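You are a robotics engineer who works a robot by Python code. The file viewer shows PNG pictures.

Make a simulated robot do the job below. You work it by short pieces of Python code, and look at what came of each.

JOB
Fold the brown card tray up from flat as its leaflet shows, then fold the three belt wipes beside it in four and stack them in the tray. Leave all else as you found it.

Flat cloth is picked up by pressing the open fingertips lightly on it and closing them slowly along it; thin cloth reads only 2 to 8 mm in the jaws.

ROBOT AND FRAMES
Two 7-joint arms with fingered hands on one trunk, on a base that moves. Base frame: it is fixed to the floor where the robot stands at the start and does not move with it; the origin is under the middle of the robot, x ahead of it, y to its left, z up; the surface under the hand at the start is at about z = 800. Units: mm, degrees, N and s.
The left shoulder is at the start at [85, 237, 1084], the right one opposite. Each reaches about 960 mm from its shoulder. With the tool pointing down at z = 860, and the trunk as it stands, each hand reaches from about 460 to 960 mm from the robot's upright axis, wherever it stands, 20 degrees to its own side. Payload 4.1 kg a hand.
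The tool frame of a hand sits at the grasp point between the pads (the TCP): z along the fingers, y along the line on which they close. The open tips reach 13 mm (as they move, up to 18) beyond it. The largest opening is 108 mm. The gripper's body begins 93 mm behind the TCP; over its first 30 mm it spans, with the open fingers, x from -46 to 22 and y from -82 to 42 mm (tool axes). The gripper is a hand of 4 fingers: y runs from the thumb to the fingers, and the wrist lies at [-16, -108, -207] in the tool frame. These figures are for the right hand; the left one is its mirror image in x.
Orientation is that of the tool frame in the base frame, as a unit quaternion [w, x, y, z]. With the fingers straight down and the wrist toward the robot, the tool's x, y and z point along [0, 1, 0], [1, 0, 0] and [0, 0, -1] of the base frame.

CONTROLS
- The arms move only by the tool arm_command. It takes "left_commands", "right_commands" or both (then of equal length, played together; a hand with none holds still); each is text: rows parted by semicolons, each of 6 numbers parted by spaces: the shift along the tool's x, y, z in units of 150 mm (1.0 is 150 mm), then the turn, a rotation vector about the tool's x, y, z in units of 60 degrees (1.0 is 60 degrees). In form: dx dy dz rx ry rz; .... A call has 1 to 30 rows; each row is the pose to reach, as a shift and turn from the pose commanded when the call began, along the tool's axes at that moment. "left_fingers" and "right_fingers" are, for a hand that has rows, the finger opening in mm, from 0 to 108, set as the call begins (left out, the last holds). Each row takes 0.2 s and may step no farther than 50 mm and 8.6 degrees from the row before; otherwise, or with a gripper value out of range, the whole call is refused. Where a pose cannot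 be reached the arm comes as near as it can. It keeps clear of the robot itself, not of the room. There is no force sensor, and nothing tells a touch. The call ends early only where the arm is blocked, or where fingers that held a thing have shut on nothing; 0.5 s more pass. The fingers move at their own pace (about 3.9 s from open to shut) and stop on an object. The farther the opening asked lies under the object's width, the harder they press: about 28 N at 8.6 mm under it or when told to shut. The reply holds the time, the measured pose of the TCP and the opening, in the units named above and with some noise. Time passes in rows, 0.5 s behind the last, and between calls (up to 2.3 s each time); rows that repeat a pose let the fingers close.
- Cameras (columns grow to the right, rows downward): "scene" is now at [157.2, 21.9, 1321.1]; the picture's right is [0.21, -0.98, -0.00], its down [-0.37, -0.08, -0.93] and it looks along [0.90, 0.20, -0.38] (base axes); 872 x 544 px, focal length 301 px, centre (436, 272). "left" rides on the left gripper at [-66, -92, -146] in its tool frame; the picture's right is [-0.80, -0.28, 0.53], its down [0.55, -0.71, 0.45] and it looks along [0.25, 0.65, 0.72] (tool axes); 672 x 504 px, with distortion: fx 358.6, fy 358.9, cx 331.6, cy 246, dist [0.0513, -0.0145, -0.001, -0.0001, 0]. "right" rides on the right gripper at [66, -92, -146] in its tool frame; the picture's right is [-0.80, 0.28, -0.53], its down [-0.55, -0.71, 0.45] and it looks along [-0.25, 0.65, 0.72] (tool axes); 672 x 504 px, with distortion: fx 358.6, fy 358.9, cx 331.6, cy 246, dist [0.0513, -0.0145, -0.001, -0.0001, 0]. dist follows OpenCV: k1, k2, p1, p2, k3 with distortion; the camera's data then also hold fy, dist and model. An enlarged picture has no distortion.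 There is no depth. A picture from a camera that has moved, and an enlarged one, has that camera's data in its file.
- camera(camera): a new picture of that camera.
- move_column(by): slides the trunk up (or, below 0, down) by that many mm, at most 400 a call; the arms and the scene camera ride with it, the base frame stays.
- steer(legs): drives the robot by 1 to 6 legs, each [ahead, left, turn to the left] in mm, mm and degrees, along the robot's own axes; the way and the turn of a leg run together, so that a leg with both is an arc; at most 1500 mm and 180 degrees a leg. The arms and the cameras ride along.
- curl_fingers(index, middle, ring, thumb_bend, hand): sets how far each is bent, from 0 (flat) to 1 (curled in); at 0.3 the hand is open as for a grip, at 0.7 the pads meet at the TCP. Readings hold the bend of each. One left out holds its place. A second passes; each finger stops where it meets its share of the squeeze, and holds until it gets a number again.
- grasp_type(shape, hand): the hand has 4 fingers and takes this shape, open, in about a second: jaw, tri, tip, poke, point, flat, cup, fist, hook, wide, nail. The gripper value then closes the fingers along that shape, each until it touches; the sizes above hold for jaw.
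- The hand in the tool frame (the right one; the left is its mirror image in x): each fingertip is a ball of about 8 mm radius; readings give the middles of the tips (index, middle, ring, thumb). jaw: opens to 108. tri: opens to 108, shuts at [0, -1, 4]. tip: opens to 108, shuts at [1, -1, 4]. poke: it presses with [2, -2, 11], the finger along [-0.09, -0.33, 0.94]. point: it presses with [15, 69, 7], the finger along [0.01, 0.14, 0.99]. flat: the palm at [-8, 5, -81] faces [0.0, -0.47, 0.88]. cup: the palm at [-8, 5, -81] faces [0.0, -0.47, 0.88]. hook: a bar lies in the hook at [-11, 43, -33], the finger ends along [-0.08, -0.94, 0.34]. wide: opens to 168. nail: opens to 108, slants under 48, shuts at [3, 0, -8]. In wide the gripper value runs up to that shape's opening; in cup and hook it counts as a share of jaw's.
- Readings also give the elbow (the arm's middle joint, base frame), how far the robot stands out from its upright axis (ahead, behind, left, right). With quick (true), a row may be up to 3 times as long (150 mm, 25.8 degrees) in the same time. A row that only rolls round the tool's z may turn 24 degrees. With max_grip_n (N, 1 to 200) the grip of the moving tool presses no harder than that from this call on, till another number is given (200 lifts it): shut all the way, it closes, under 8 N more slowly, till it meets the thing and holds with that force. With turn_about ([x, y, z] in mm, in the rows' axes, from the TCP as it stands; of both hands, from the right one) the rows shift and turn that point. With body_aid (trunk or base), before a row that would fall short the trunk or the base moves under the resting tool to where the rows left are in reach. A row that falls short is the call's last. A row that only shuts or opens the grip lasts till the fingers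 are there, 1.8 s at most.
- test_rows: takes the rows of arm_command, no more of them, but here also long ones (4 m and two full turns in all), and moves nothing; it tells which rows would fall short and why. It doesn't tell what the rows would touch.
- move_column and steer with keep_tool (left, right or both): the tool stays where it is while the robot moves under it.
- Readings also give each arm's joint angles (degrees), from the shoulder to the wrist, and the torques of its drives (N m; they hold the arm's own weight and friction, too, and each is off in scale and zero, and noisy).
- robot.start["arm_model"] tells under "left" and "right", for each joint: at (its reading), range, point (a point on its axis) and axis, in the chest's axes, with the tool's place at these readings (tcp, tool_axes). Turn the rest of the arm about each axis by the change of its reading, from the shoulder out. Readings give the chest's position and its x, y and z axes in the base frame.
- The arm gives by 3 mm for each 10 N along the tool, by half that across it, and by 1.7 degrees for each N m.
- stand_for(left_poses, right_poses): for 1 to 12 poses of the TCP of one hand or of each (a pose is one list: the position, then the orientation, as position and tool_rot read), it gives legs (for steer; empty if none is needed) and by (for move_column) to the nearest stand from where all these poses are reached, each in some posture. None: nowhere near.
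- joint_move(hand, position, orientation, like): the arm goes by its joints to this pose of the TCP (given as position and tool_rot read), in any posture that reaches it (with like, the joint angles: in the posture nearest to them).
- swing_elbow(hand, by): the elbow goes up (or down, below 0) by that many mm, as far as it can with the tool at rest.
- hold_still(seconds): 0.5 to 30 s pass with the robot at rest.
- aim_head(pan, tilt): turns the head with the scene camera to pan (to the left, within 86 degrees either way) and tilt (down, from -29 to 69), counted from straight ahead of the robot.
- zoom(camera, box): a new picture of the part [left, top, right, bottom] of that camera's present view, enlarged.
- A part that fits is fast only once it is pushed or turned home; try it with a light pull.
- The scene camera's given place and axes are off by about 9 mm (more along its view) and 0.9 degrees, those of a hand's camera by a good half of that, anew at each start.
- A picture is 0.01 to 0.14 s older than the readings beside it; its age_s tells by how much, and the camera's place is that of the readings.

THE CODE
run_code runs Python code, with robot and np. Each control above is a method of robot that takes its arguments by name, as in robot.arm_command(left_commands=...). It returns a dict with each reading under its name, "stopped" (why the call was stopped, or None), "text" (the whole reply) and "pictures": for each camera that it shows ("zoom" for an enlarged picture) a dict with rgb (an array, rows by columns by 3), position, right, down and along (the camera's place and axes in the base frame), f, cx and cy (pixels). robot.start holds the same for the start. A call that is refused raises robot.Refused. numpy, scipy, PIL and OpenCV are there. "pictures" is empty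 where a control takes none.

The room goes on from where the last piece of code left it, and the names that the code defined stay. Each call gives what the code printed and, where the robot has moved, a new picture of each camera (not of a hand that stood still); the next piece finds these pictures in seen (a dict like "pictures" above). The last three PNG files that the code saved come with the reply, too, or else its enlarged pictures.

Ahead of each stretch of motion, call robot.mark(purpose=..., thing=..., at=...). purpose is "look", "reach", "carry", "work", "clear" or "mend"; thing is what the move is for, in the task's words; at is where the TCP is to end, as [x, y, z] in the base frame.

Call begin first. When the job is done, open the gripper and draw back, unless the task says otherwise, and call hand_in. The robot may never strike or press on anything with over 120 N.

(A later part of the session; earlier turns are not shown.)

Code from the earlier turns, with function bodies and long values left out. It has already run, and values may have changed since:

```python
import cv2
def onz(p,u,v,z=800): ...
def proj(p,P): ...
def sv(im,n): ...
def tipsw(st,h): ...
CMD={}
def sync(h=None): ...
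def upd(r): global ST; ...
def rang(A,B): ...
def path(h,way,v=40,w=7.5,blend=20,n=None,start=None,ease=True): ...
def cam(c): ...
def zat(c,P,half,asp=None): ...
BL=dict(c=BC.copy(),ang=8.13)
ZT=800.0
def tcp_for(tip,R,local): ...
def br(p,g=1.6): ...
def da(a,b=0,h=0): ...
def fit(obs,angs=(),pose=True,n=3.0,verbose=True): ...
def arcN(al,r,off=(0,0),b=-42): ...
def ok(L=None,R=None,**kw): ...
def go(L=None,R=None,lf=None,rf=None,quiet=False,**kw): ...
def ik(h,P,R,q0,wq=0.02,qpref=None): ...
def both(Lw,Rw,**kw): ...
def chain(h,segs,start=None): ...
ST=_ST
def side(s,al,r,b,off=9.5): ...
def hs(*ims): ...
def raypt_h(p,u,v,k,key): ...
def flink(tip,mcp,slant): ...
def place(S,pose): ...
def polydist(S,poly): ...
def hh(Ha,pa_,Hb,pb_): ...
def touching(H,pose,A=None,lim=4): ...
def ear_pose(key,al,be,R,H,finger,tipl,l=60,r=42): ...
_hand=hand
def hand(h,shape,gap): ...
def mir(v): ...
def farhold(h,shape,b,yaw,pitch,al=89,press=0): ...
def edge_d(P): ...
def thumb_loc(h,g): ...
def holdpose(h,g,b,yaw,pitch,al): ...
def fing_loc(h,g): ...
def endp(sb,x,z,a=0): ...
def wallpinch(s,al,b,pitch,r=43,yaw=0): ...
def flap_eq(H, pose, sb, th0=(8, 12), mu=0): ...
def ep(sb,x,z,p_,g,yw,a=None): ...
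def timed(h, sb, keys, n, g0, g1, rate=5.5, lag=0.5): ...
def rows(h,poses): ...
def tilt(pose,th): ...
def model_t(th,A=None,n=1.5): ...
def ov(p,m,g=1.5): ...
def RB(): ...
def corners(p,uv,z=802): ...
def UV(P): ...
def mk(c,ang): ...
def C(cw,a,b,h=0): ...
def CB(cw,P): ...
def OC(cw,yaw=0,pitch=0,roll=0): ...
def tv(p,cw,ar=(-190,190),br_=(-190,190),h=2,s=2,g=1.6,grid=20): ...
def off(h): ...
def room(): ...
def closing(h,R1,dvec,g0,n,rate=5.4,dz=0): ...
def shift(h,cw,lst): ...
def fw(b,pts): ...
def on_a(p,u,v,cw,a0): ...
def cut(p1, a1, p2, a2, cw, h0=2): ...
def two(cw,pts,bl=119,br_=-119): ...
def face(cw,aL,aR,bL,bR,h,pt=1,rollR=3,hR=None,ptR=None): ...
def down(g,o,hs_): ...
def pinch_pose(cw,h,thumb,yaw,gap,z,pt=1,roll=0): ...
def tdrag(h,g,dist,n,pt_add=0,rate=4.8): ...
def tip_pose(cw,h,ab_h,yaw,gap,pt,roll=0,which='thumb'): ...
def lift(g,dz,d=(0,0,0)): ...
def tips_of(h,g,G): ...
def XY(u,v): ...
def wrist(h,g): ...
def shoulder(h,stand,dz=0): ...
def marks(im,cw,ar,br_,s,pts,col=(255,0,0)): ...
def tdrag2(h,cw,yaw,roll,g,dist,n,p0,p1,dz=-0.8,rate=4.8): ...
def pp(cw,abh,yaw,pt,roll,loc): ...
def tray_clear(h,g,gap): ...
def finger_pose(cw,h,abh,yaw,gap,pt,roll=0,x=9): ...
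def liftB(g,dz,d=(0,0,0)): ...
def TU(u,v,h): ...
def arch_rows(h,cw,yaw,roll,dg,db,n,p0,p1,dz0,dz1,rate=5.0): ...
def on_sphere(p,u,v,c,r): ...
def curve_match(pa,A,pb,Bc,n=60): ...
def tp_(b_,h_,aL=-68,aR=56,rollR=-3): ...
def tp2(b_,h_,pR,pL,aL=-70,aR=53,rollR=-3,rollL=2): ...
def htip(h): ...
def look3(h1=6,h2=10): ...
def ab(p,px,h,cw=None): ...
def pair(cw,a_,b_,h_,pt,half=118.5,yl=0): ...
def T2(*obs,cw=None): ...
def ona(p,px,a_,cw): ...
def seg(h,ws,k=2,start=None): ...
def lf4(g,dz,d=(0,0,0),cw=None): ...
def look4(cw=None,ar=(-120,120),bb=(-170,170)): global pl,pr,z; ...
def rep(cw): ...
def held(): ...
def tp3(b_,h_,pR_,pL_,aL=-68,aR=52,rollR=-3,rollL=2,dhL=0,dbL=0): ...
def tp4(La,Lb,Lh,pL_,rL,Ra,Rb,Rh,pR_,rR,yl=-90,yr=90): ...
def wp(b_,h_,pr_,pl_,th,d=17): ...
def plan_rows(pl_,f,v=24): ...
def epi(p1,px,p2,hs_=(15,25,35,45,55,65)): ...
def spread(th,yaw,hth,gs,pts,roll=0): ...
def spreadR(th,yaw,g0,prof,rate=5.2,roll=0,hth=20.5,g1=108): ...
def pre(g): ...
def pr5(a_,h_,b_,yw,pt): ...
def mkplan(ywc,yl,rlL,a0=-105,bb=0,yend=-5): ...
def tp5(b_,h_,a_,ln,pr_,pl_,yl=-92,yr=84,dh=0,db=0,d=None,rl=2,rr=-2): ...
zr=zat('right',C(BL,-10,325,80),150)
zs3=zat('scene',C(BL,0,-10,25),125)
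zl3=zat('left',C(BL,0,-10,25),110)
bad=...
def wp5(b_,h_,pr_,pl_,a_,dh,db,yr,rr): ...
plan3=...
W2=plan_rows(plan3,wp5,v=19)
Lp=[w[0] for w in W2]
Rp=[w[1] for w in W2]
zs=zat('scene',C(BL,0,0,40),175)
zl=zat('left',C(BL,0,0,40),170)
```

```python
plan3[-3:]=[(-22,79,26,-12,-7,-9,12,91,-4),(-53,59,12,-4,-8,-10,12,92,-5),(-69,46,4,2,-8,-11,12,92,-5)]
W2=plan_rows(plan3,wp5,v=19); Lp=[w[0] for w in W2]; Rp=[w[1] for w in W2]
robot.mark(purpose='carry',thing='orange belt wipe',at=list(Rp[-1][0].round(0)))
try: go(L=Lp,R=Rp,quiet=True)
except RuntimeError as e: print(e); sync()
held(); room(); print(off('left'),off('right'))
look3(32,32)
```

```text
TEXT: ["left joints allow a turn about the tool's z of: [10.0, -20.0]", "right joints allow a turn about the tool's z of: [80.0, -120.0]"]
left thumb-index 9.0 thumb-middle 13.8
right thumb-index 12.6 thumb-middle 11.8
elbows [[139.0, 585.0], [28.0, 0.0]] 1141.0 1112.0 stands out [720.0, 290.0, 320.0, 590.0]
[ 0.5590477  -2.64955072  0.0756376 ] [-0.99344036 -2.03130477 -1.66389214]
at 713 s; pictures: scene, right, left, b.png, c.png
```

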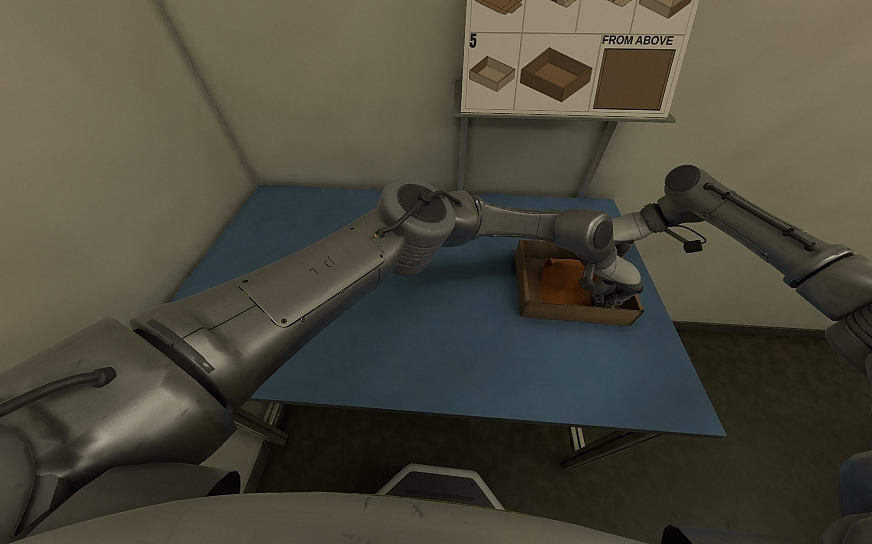

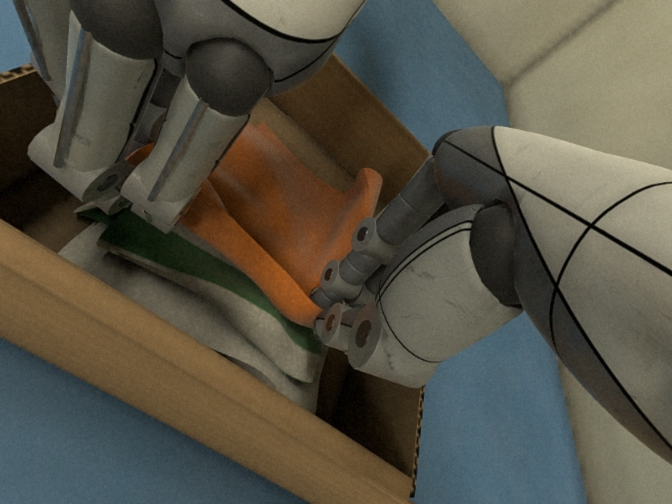

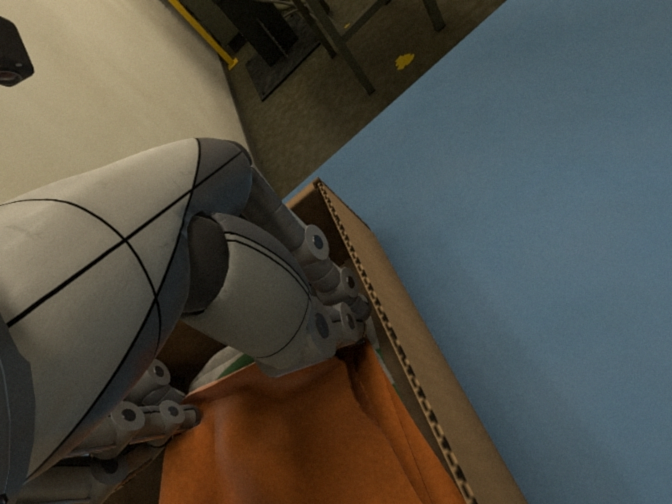

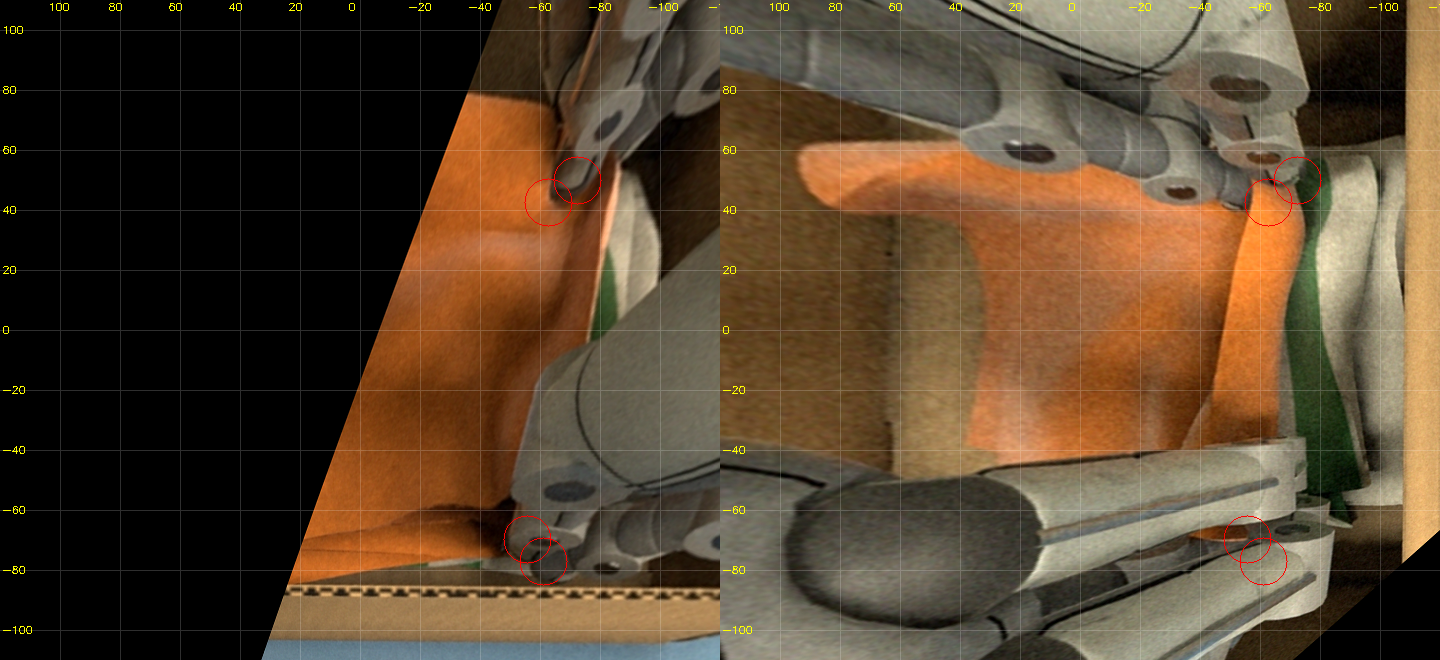

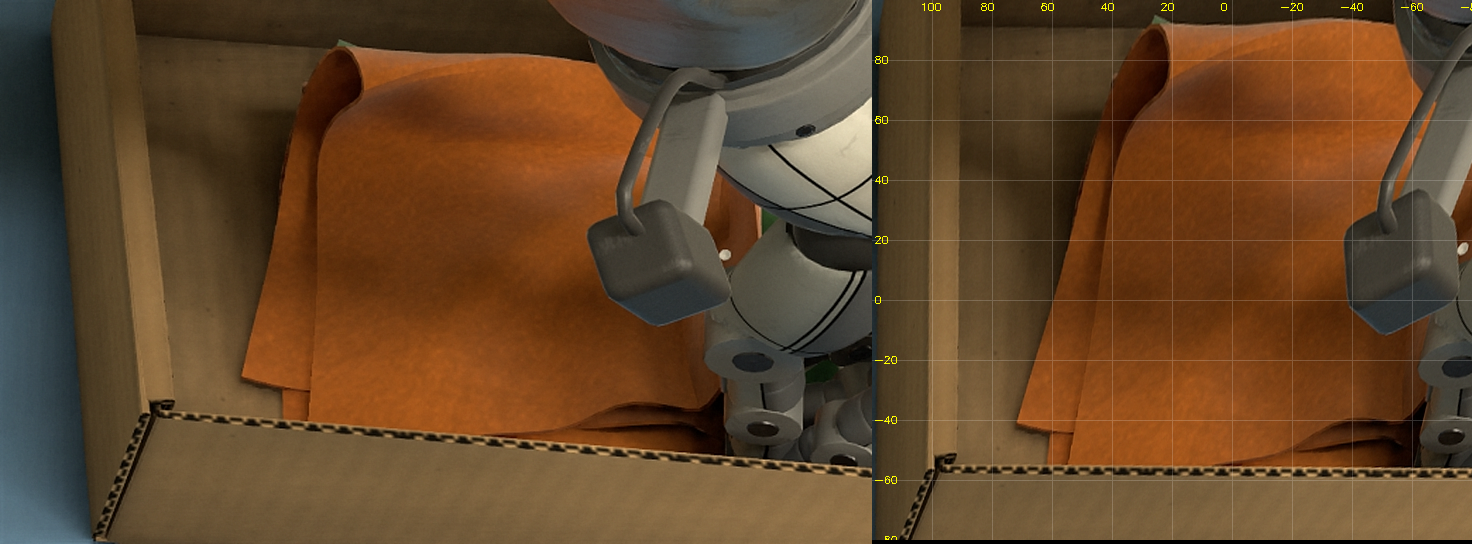

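```python
l0,r0=CMD['left'],CMD['right']
Lp=[liftB(l0,-2,(0,0,0)),liftB(l0,-3,(0,0,0)),liftB(l0,-3,(0,0,0)),liftB(l0,-3,(0,0,0)),liftB(l0,-2,(0,0,0)),liftB(l0,0,(0,0,0)),liftB(l0,6,(0,0,0)),liftB(l0,16,(0,0,0)),liftB(l0,30,(-1,0,0)),liftB(l0,48,(-5,2,0))]
Rp=[liftB(r0,-1,(0,-1,0)),liftB(r0,-2,(0,-3,0)),liftB(r0,-2,(0,-5,0)),liftB(r0,-2,(0,-6,0)),liftB(r0,-1,(0,-7,0)),liftB(r0,1,(0,-7,0)),liftB(r0,7,(0,-7,0)),liftB(r0,17,(0,-7,0)),liftB(r0,31,(1,-8,0)),liftB(r0,48,(2,-10,0))]
gL=(C(BL,-60,235,190),OC(BL,-75,8,0))
Lp2=path('left',[liftB(l0,85,(-8,25,0)),(C(BL,-68,100,172),OC(BL,-85,4,0)),gL],start=Lp[-1],v=42)
Rp2=path('right',[(C(BL,35,-85,135),OC(BL,75,6,0))],start=Rp[-1],n=5)
print(ok(Lp+Lp2,Rp+Rp2))
print([min(v for k,v in tray_clear('left',s,32).items() if k!='floor') for s in Lp[3:]+Lp2],[min(v for k,v in tray_clear('right',s,28).items() if k!='floor') for s in Rp[3:]+Rp2])
robot.mark(purpose='clear',thing='orange belt wipe',at=list(gL[0].round(0)))
go(L=Lp+Lp2,R=Rp+Rp2,lf=32,rf=28,quiet=True); room()
zs=zat('scene',C(BL,0,-10,30),125); zr=zat('right',C(BL,-5,-10,30),115); zl=zat('left',C(BL,-5,-10,30),115)
sv(hs(br(zs,1.7),br(zr,1.6)),'a.png'); sv(br(zl,1.7),'b.png')
```

```text
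(True, ['every row is in reach'])
[2, 2, 2, 2, 2, 5, 12, 29, 53, 68, 82, 90, 100, 109, 129, 141] [8, 8, 8, 8, 9, 15, 25, 28, 35, 42, 51, 55]
TEXT: ["left joints allow a turn about the tool's z of: [340.0, -90.0]", "right joints allow a turn about the tool's z of: [200.0, -130.0]"]
elbows [[148.0, 899.0], [-11.0, -42.0]] 1316.0 1162.0 stands out [700.0, 290.0, 460.0, 630.0]
at 718 s; pictures: scene, right, left, a.png, b.png
```

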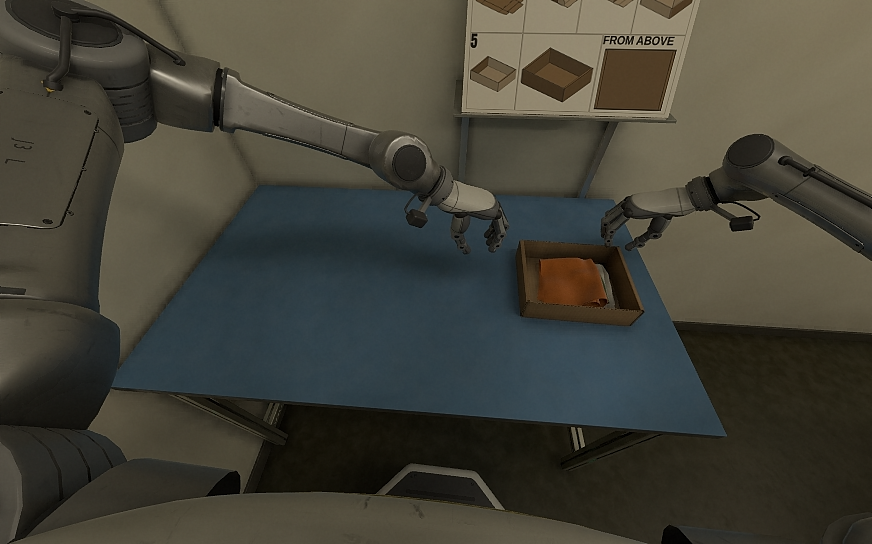

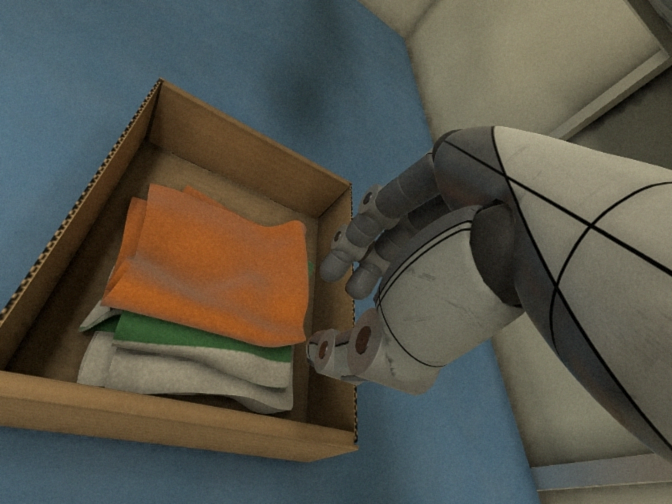

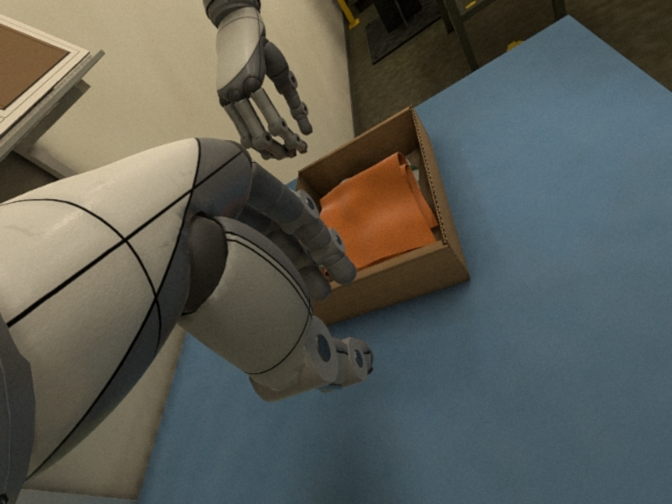

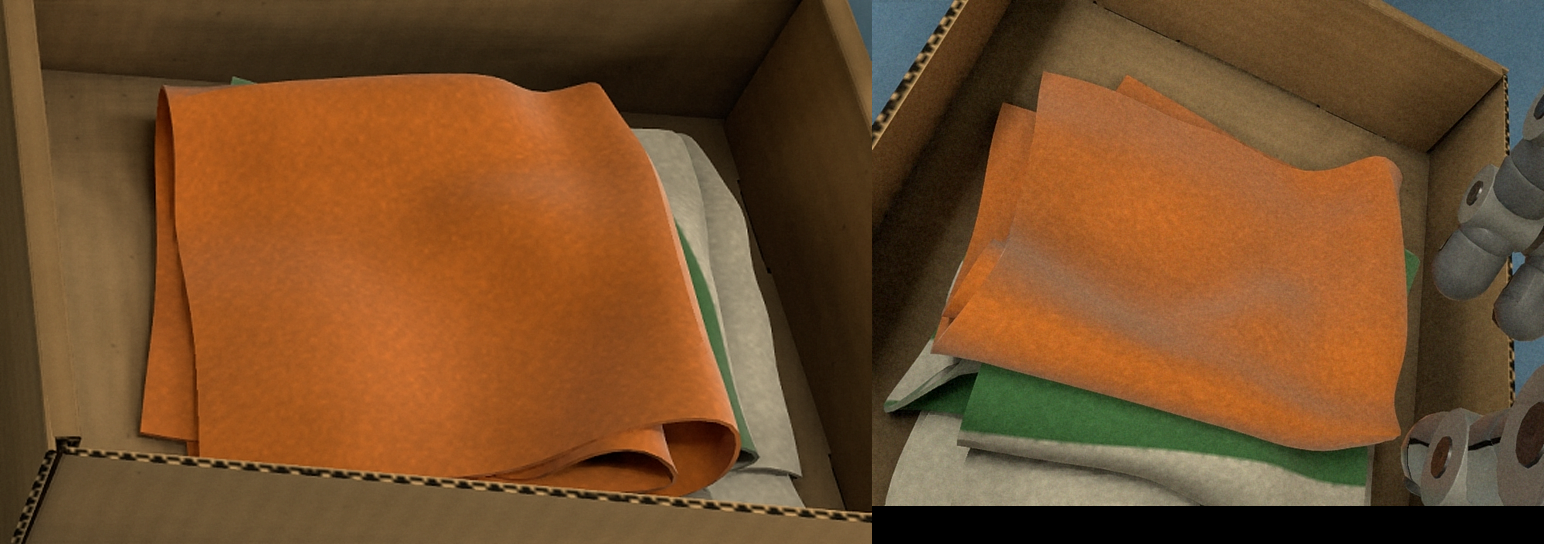

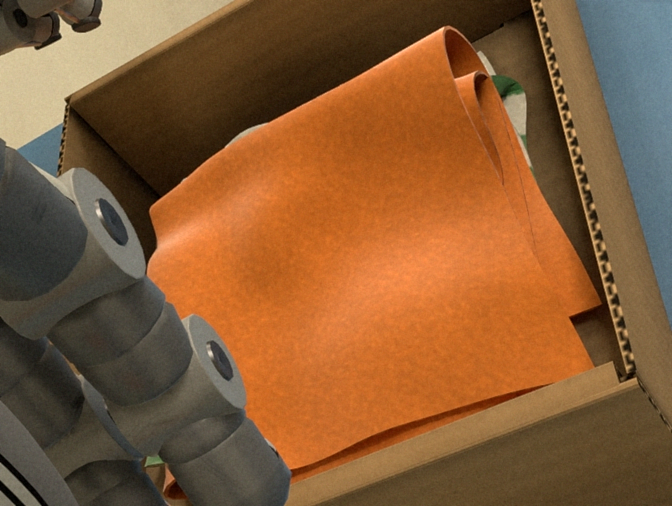

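```python
print('inner corner',T2((zr,130,103),(zl,600,305),cw=BL))
print('bottom corner',T2((zr,255,75),(zs,140,434),cw=BL))
print('top corner',[ (h,ab(zr,(171,72),h).tolist()) for h in (8,14,20)])
print('far-left top',T2((zr,515,160),(zs,163,86),cw=BL))
print('far-right',T2((zr,527,435),(zs,594,84),(zl,150,209),cw=BL))
print('near-right fold',T2((zs,722,420),(zl,445,28),cw=BL))
print('green far corner',T2((zs,233,77),(zr,536,250),cw=BL))
print('green near-right', T2((zs,752,465),(zr,86,445),cw=BL))
pr=cam('right'); ps=zat('scene',C(BL,0,-10,30),150)
sv(hs(tv(pr,BL,(-110,110),(-130,120),h=10,s=3,g=1.6),tv(pr,BL,(-110,110),(-130,120),h=40,s=3,g=1.6)),'a.png')
for px in [(400,75),(480,75),(535,92)]:
    print(px,[ (h,proj(zr,onz(zs,*px,ZT+h))[0].round().tolist()) for h in (45,55,65,75)])
```

```text
inner corner ([-80.8, 37.0, 7.6], [0.3, 0.3])
bottom corner ([-47.0, 74.3, 6.4], [0.4, 0.4])
top corner [(8, [-74.0, 58.0]), (14, [-73.0, 52.0]), (20, [-73.0, 47.0])]
far-left top ([59.0, 62.5, 36.0], [1.8, 1.8])
far-right ([65.4, -62.4, 45.6], [0.6, 0.2, 0.5])
near-right fold ([-64.5, -62.4, 56.2], [0.5, 0.5])
green far corner ([80.5, 34.3, 19.7], [1.5, 1.5])
green near-right ([-52.8, -87.6, 21.8], [0.2, 0.2])
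(400, 75) [(45, [531.0, 288.0]), (55, [523.0, 255.0]), (65, [515.0, 221.0]), (75, [507.0, 184.0])]
(480, 75) [(45, [532.0, 347.0]), (55, [524.0, 313.0]), (65, [516.0, 277.0]), (75, [507.0, 240.0])]
(535, 92) [(45, [516.0, 381.0]), (55, [507.0, 346.0]), (65, [498.0, 309.0]), (75, [489.0, 270.0])]
at 718 s; pictures: a.png
```

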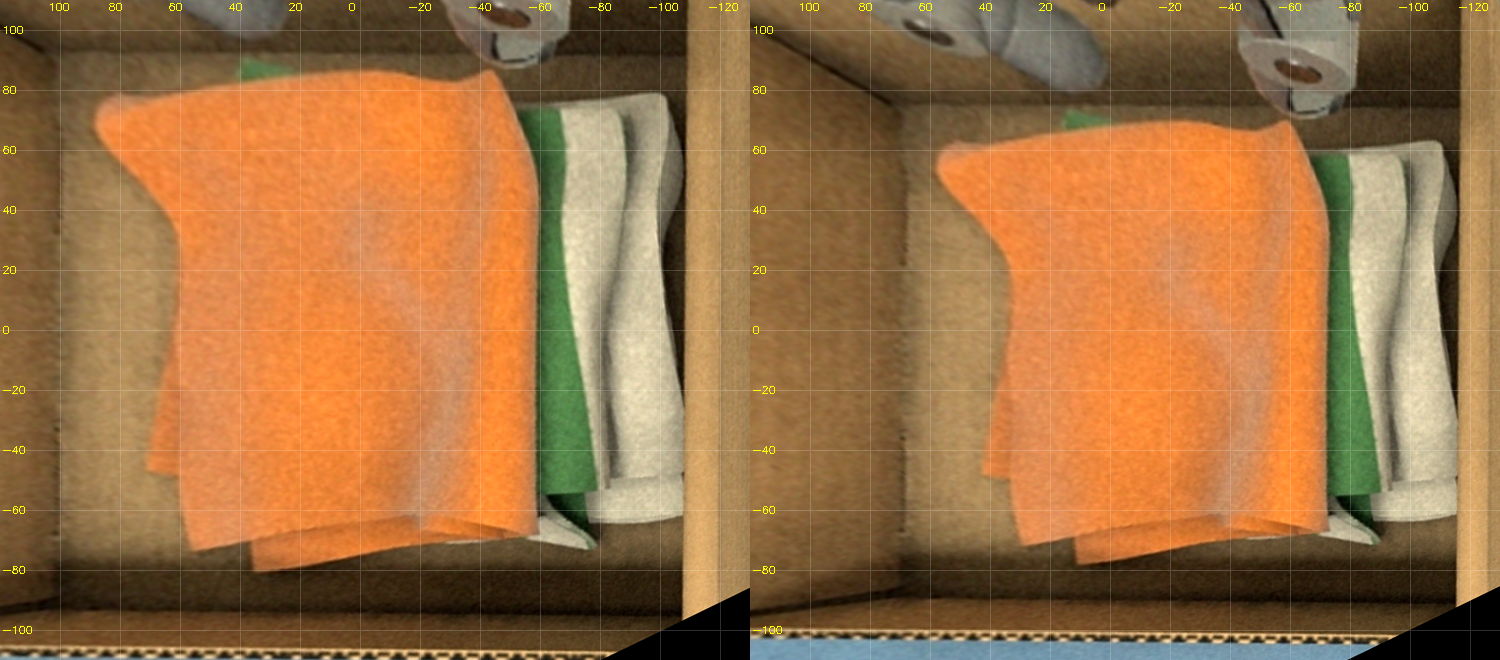

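```python
z1=zat('scene',C(BL,45,58,25),55); z2=zat('scene',C(BL,-40,60,12),55); z3=zat('scene',C(BL,-55,-55,35),55); z4=zat('left',C(BL,-65,-10,25),75)
sv(np.vstack([hs(cv2.resize(br(z1,2.3),None,fx=.88,fy=.88),cv2.resize(br(z2,2.2),None,fx=.88,fy=.88))]),'a.png'); sv(hs(br(z3,2.0),br(z4,1.8)),'b.png')
z5=zat('right',C(BL,-65,-10,25),75); sv(br(z5,1.8),'c.png')
```

```text
at 718 s; pictures: a.png, b.png, c.png
```

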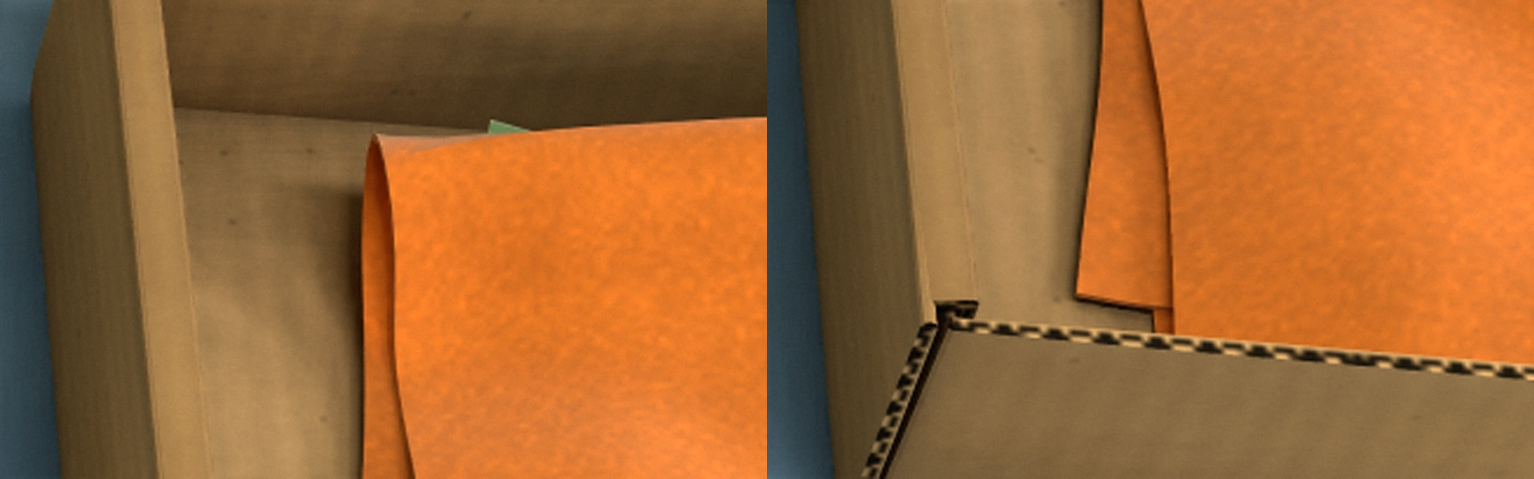

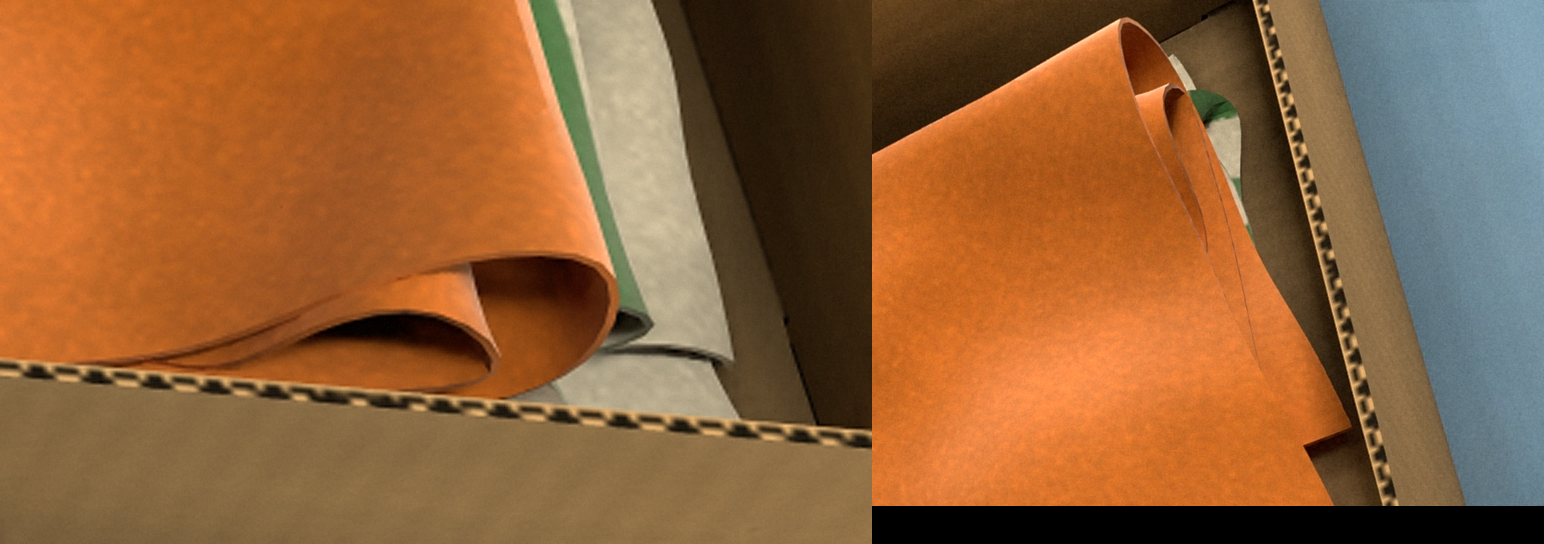

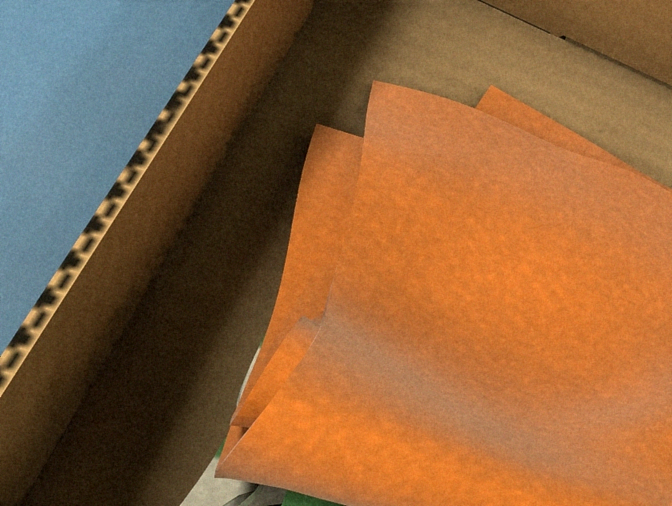

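```python
def tipmodel(gap):
    H=dict(_hand('right','jaw',gap)); N=_hand('right','nail',gap)
    H['middle']=N['middle']+[0,0,-8,0]; H['ring']=N['ring']+[0,0,-8,0]; H['index']=flink((1,gap/2+8,4),(9,30,-82),np.interp(gap,[0,40,108],[70,60,-22])); return H
def tclear(g,gap):
    S=place(np.vstack(list(tipmodel(gap).values())),g); q=CB(BL,S[:,:3]); r=S[:,3]; out={}
    for nm,lo,hi in [('near',(-100,-130,0),(-95,120,66)),('far',(94,-130,0),(99,120,66)),('left',(-99,108,0),(99,120,67))]:
        d=np.maximum(np.maximum(np.array(lo)-q,q-np.array(hi)),0); out[nm]=round(float((np.linalg.norm(d,axis=1)-r).min()))
    return out
GT=24
def thp(a_,b_,h_,yaw=8,pt=5,ro=0): return pp(BL,(a_,b_,h_),yaw,pt,ro,(0.3,-GT/2-7.7,2.6))
S=[thp(-41.5,67.5,12.3),thp(-52,66,12.3,pt=4),thp(-62,60.5,12.8,pt=3)]
print([tclear(s,GT) for s in S])
ap=path('right',[(C(BL,0,-10,128),OC(BL,40,6,0)),liftB(S[0],85,(4,-6,0)),liftB(S[0],40),liftB(S[0],12)],v=24,w=7,blend=25)
print(len(ap),ok(None,ap+S),[min(tclear(s,60).values()) for s in ap], min(hh(hand('left','jaw',32),CMD['left'],tipmodel(60),s) for s in ap))
```

```text
[{'near': 24, 'far': 70, 'left': 18}, {'near': 15, 'far': 80, 'left': 19}, {'near': 7, 'far': 89, 'left': 25}]
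14 (True, ['every row is in reach']) [77, 78, 79, 80, 81, 76, 68, 60, 52, 44, 32, 24, 20, 19] 77.88173615016875
at 718 s; pictures: scene
```

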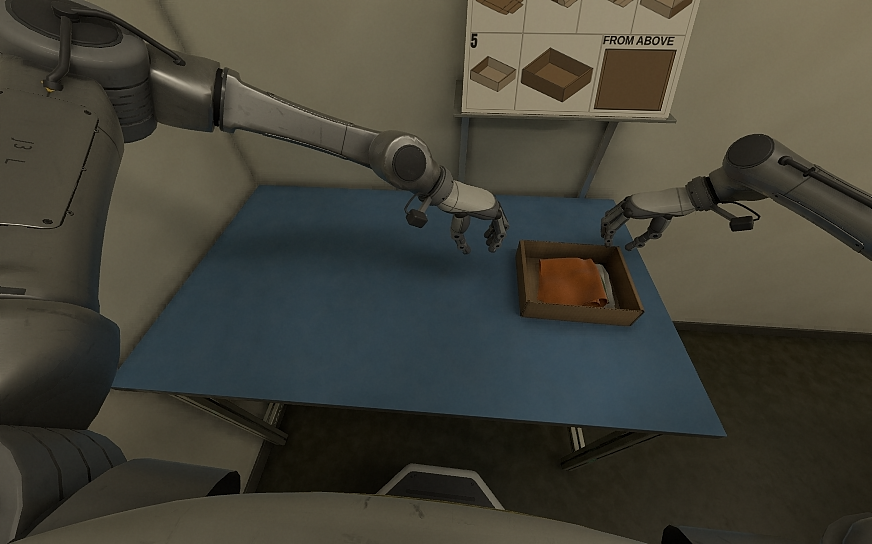

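```python
robot.mark(purpose='mend',thing='orange belt wipe',at=list(S[0][0].round(0)))
upd(robot.grasp_type(shape='tip',hand='right'))
go(R=ap+[ap[-1]],rf=GT,quiet=True); ref=dict(ST); rep(BL); print(ST['right_fingertips'])
T=tipsw(ST,'right')[3]; ims=[]
for c,hw in (('scene',60),('left',55)):
    za=zat(c,T-[0,0,10],hw); im2=br(za,2.2).copy(); c_=proj(za,T)[0]; rr=8*za['f']/((T-za['position'])@za['along'])
    cv2.circle(im2,tuple(int(x) for x in c_),int(rr),(255,255,0),1); c2=proj(za,np.r_[T[:2],ZT+5.5])[0]; cv2.circle(im2,tuple(int(x) for x in c2),3,(255,0,0),-1); ims.append(im2)
sv(hs(*ims),'a.png')
```

```text
TEXT: ["right joints allow a turn about the tool's z of: [60.0, -60.0]"]
left [-0. -0. -0.] [-0.1  0.   0.1] 31.3 [[-62.6, 210.3, 189.1], [-43.7, 213.9, 189.0], [-28.2, 219.2, 194.0], [-64.9, 259.0, 184.1]]
right [-0. -0. -0.] [ 0.  -0.5 -0.1] 24.4 [[-3.0, 72.3, 26.4], [-29.1, 59.0, 77.5], [-31.6, 40.3, 87.1], [-41.9, 65.8, 23.7]]
[[0.2, 19.3, 3.8], [-9.0, -3.8, -49.6], [-27.1, -8.0, -59.7], [-0.8, -20.3, 3.0]]
at 723 s; pictures: scene, right, a.png
```

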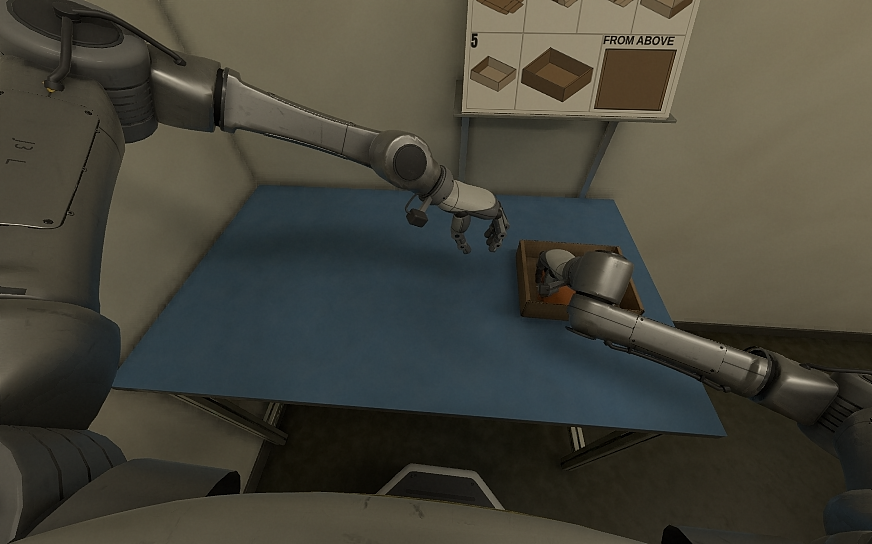

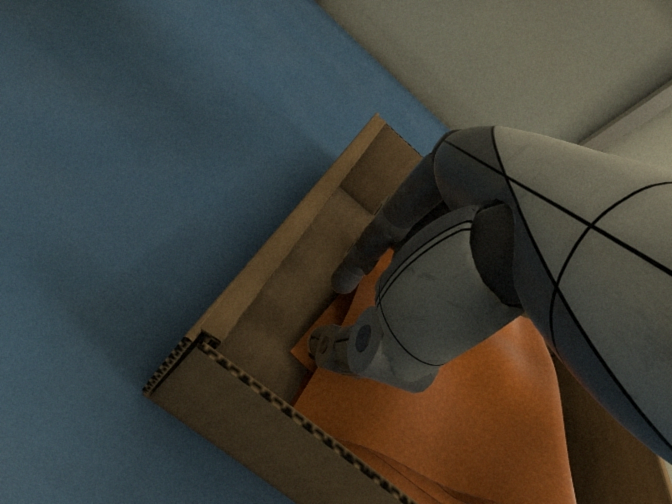

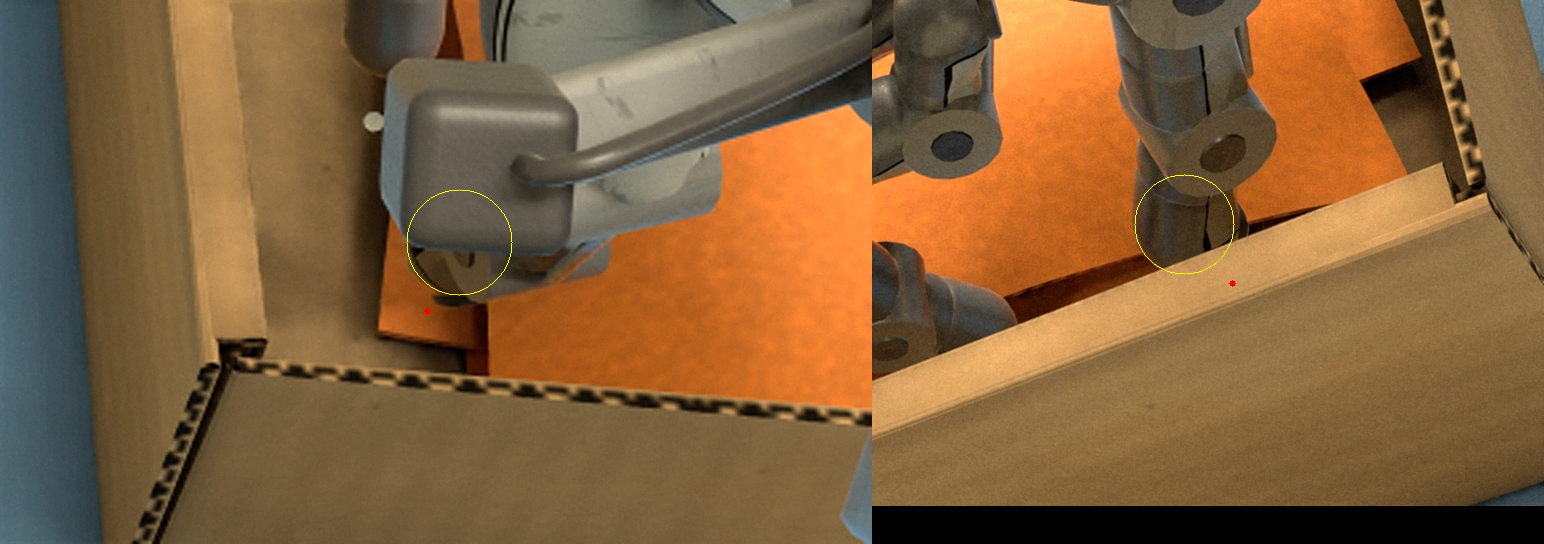

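```python
S=[thp(-40.5,68.5,12.9),thp(-51,67,12.9,pt=4),thp(-61.5,62,13.3,pt=3)]
robot.mark(purpose='mend',thing='orange belt wipe',at=list(S[-1][0].round(0)))
go(R=[liftB(S[0],6),liftB(S[0],2),S[0]],quiet=True); rep(BL)
go(R=path('right',S[1:],v=5,blend=4),quiet=True); rep(BL)
T=tipsw(ST,'right')[3]
sv(hs(br(zat('right',T,60),2.2),br(zat('left',T,75),2.0)),'a.png'); sv(br(zat('scene',C(BL,0,20,20),125),1.8),'b.png')
```

```text
TEXT: ["right joints allow a turn about the tool's z of: [60.0, -60.0]"]
left [-0.1 -0.8  0.1] [-0.4 -0.1  0.2] 31.3 [[-63.0, 210.3, 189.2], [-44.0, 213.8, 189.1], [-28.5, 219.1, 194.0], [-65.2, 259.0, 184.2]]
right [ 1.5 -1.   5.3] [-0.6 -0.2  1.6] 23.9 [[-2.5, 73.8, 16.7], [-28.5, 60.4, 67.8], [-31.0, 41.7, 77.4], [-41.5, 67.2, 14.0]]
TEXT: ["right joints allow a turn about the tool's z of: [60.0, -60.0]"]
left [ 0.2 -0.7 -0.5] [-0.3  0.1  0.2] 31.3 [[-62.8, 210.5, 189.2], [-43.9, 214.0, 189.1], [-28.4, 219.3, 194.1], [-65.1, 259.2, 184.2]]
right [2.1 0.2 4.1] [0.1 0.6 1.4] 24.4 [[-22.7, 67.9, 15.5], [-47.0, 54.9, 67.6], [-49.2, 36.3, 77.4], [-62.5, 60.3, 13.6]]
at 726 s; pictures: scene, right, a.png, b.png
```

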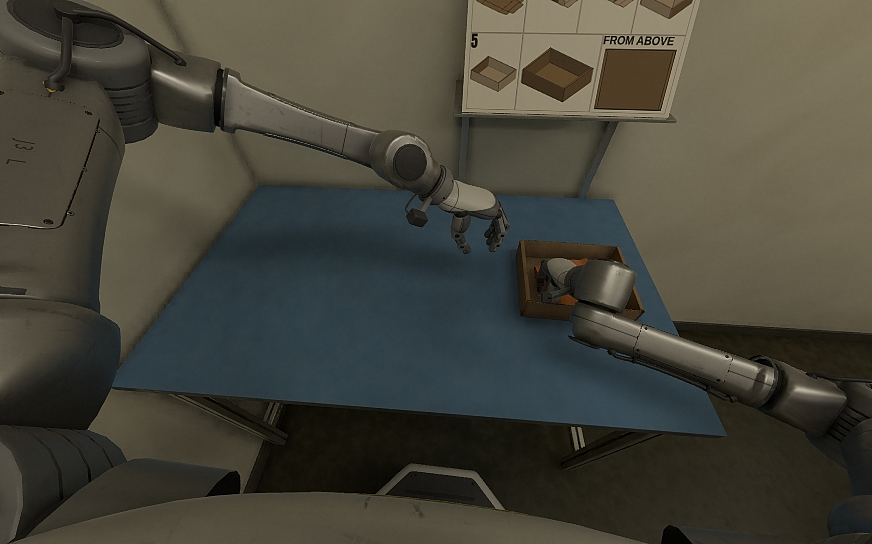

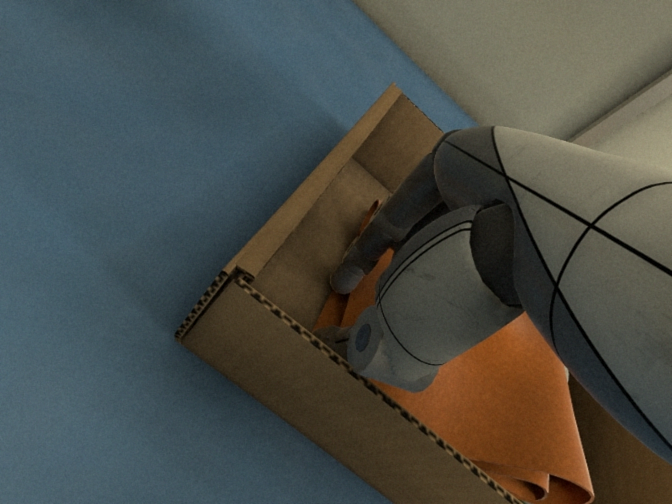

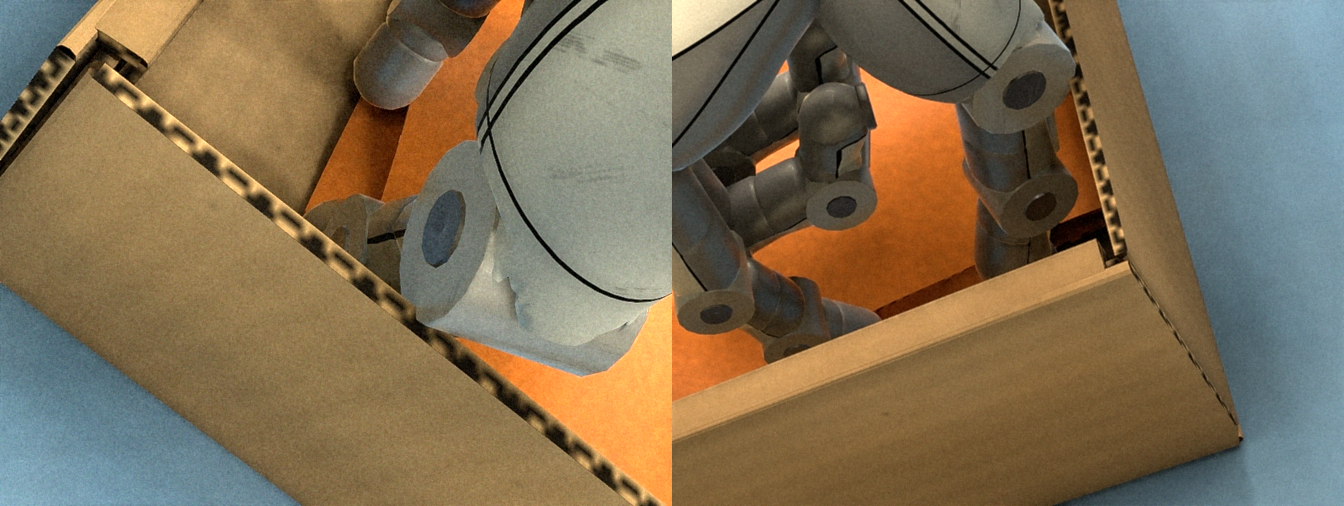

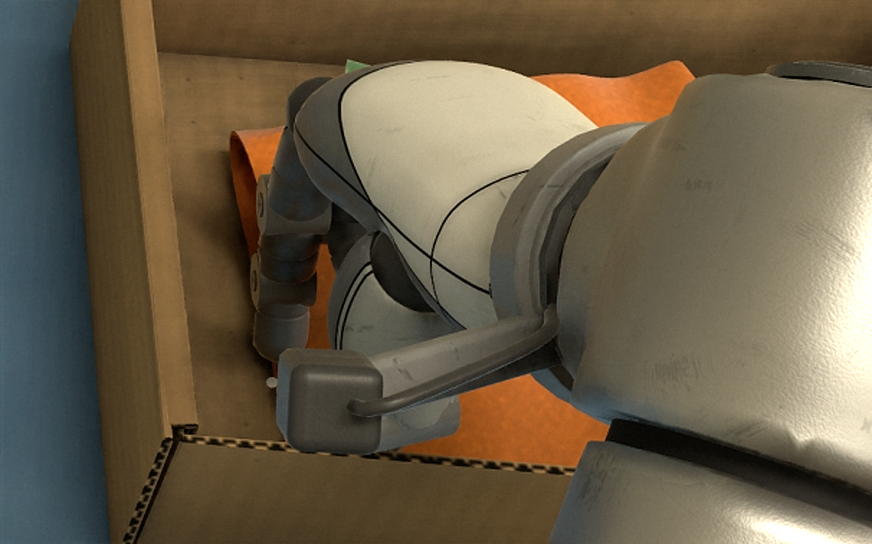

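```python
r0=CMD['right']
gR=(C(BL,0,-75,165),OC(BL,50,8,0))
pth=[liftB(r0,5),liftB(r0,14,(1,0,0))]+path('right',[liftB(r0,60,(6,0,0)),liftB(r0,115,(10,-20,0)),gR],v=36,start=liftB(r0,14,(1,0,0)),blend=25)
print([min(tclear(s,GT).values()) for s in pth])
robot.mark(purpose='clear',thing='orange belt wipe',at=list(gR[0].round(0)))
go(R=pth,quiet=True)
zs=zat('scene',C(BL,0,-10,30),125); zr=zat('right',C(BL,-5,-10,30),125); zl=zat('left',C(BL,-5,-10,30),115)
sv(hs(br(zs,1.7),br(zr,1.6)),'a.png'); sv(hs(br(zl,1.7),tv(zr,BL,(-110,110),(-130,120),h=8,s=2.6,g=1.6)),'b.png')
```

```text
[9, 12, 19, 33, 53, 71, 79, 87, 96, 104, 113, 117]
TEXT: ["right joints allow a turn about the tool's z of: [160.0, -170.0]"]
at 729 s; pictures: scene, right, a.png, b.png
```

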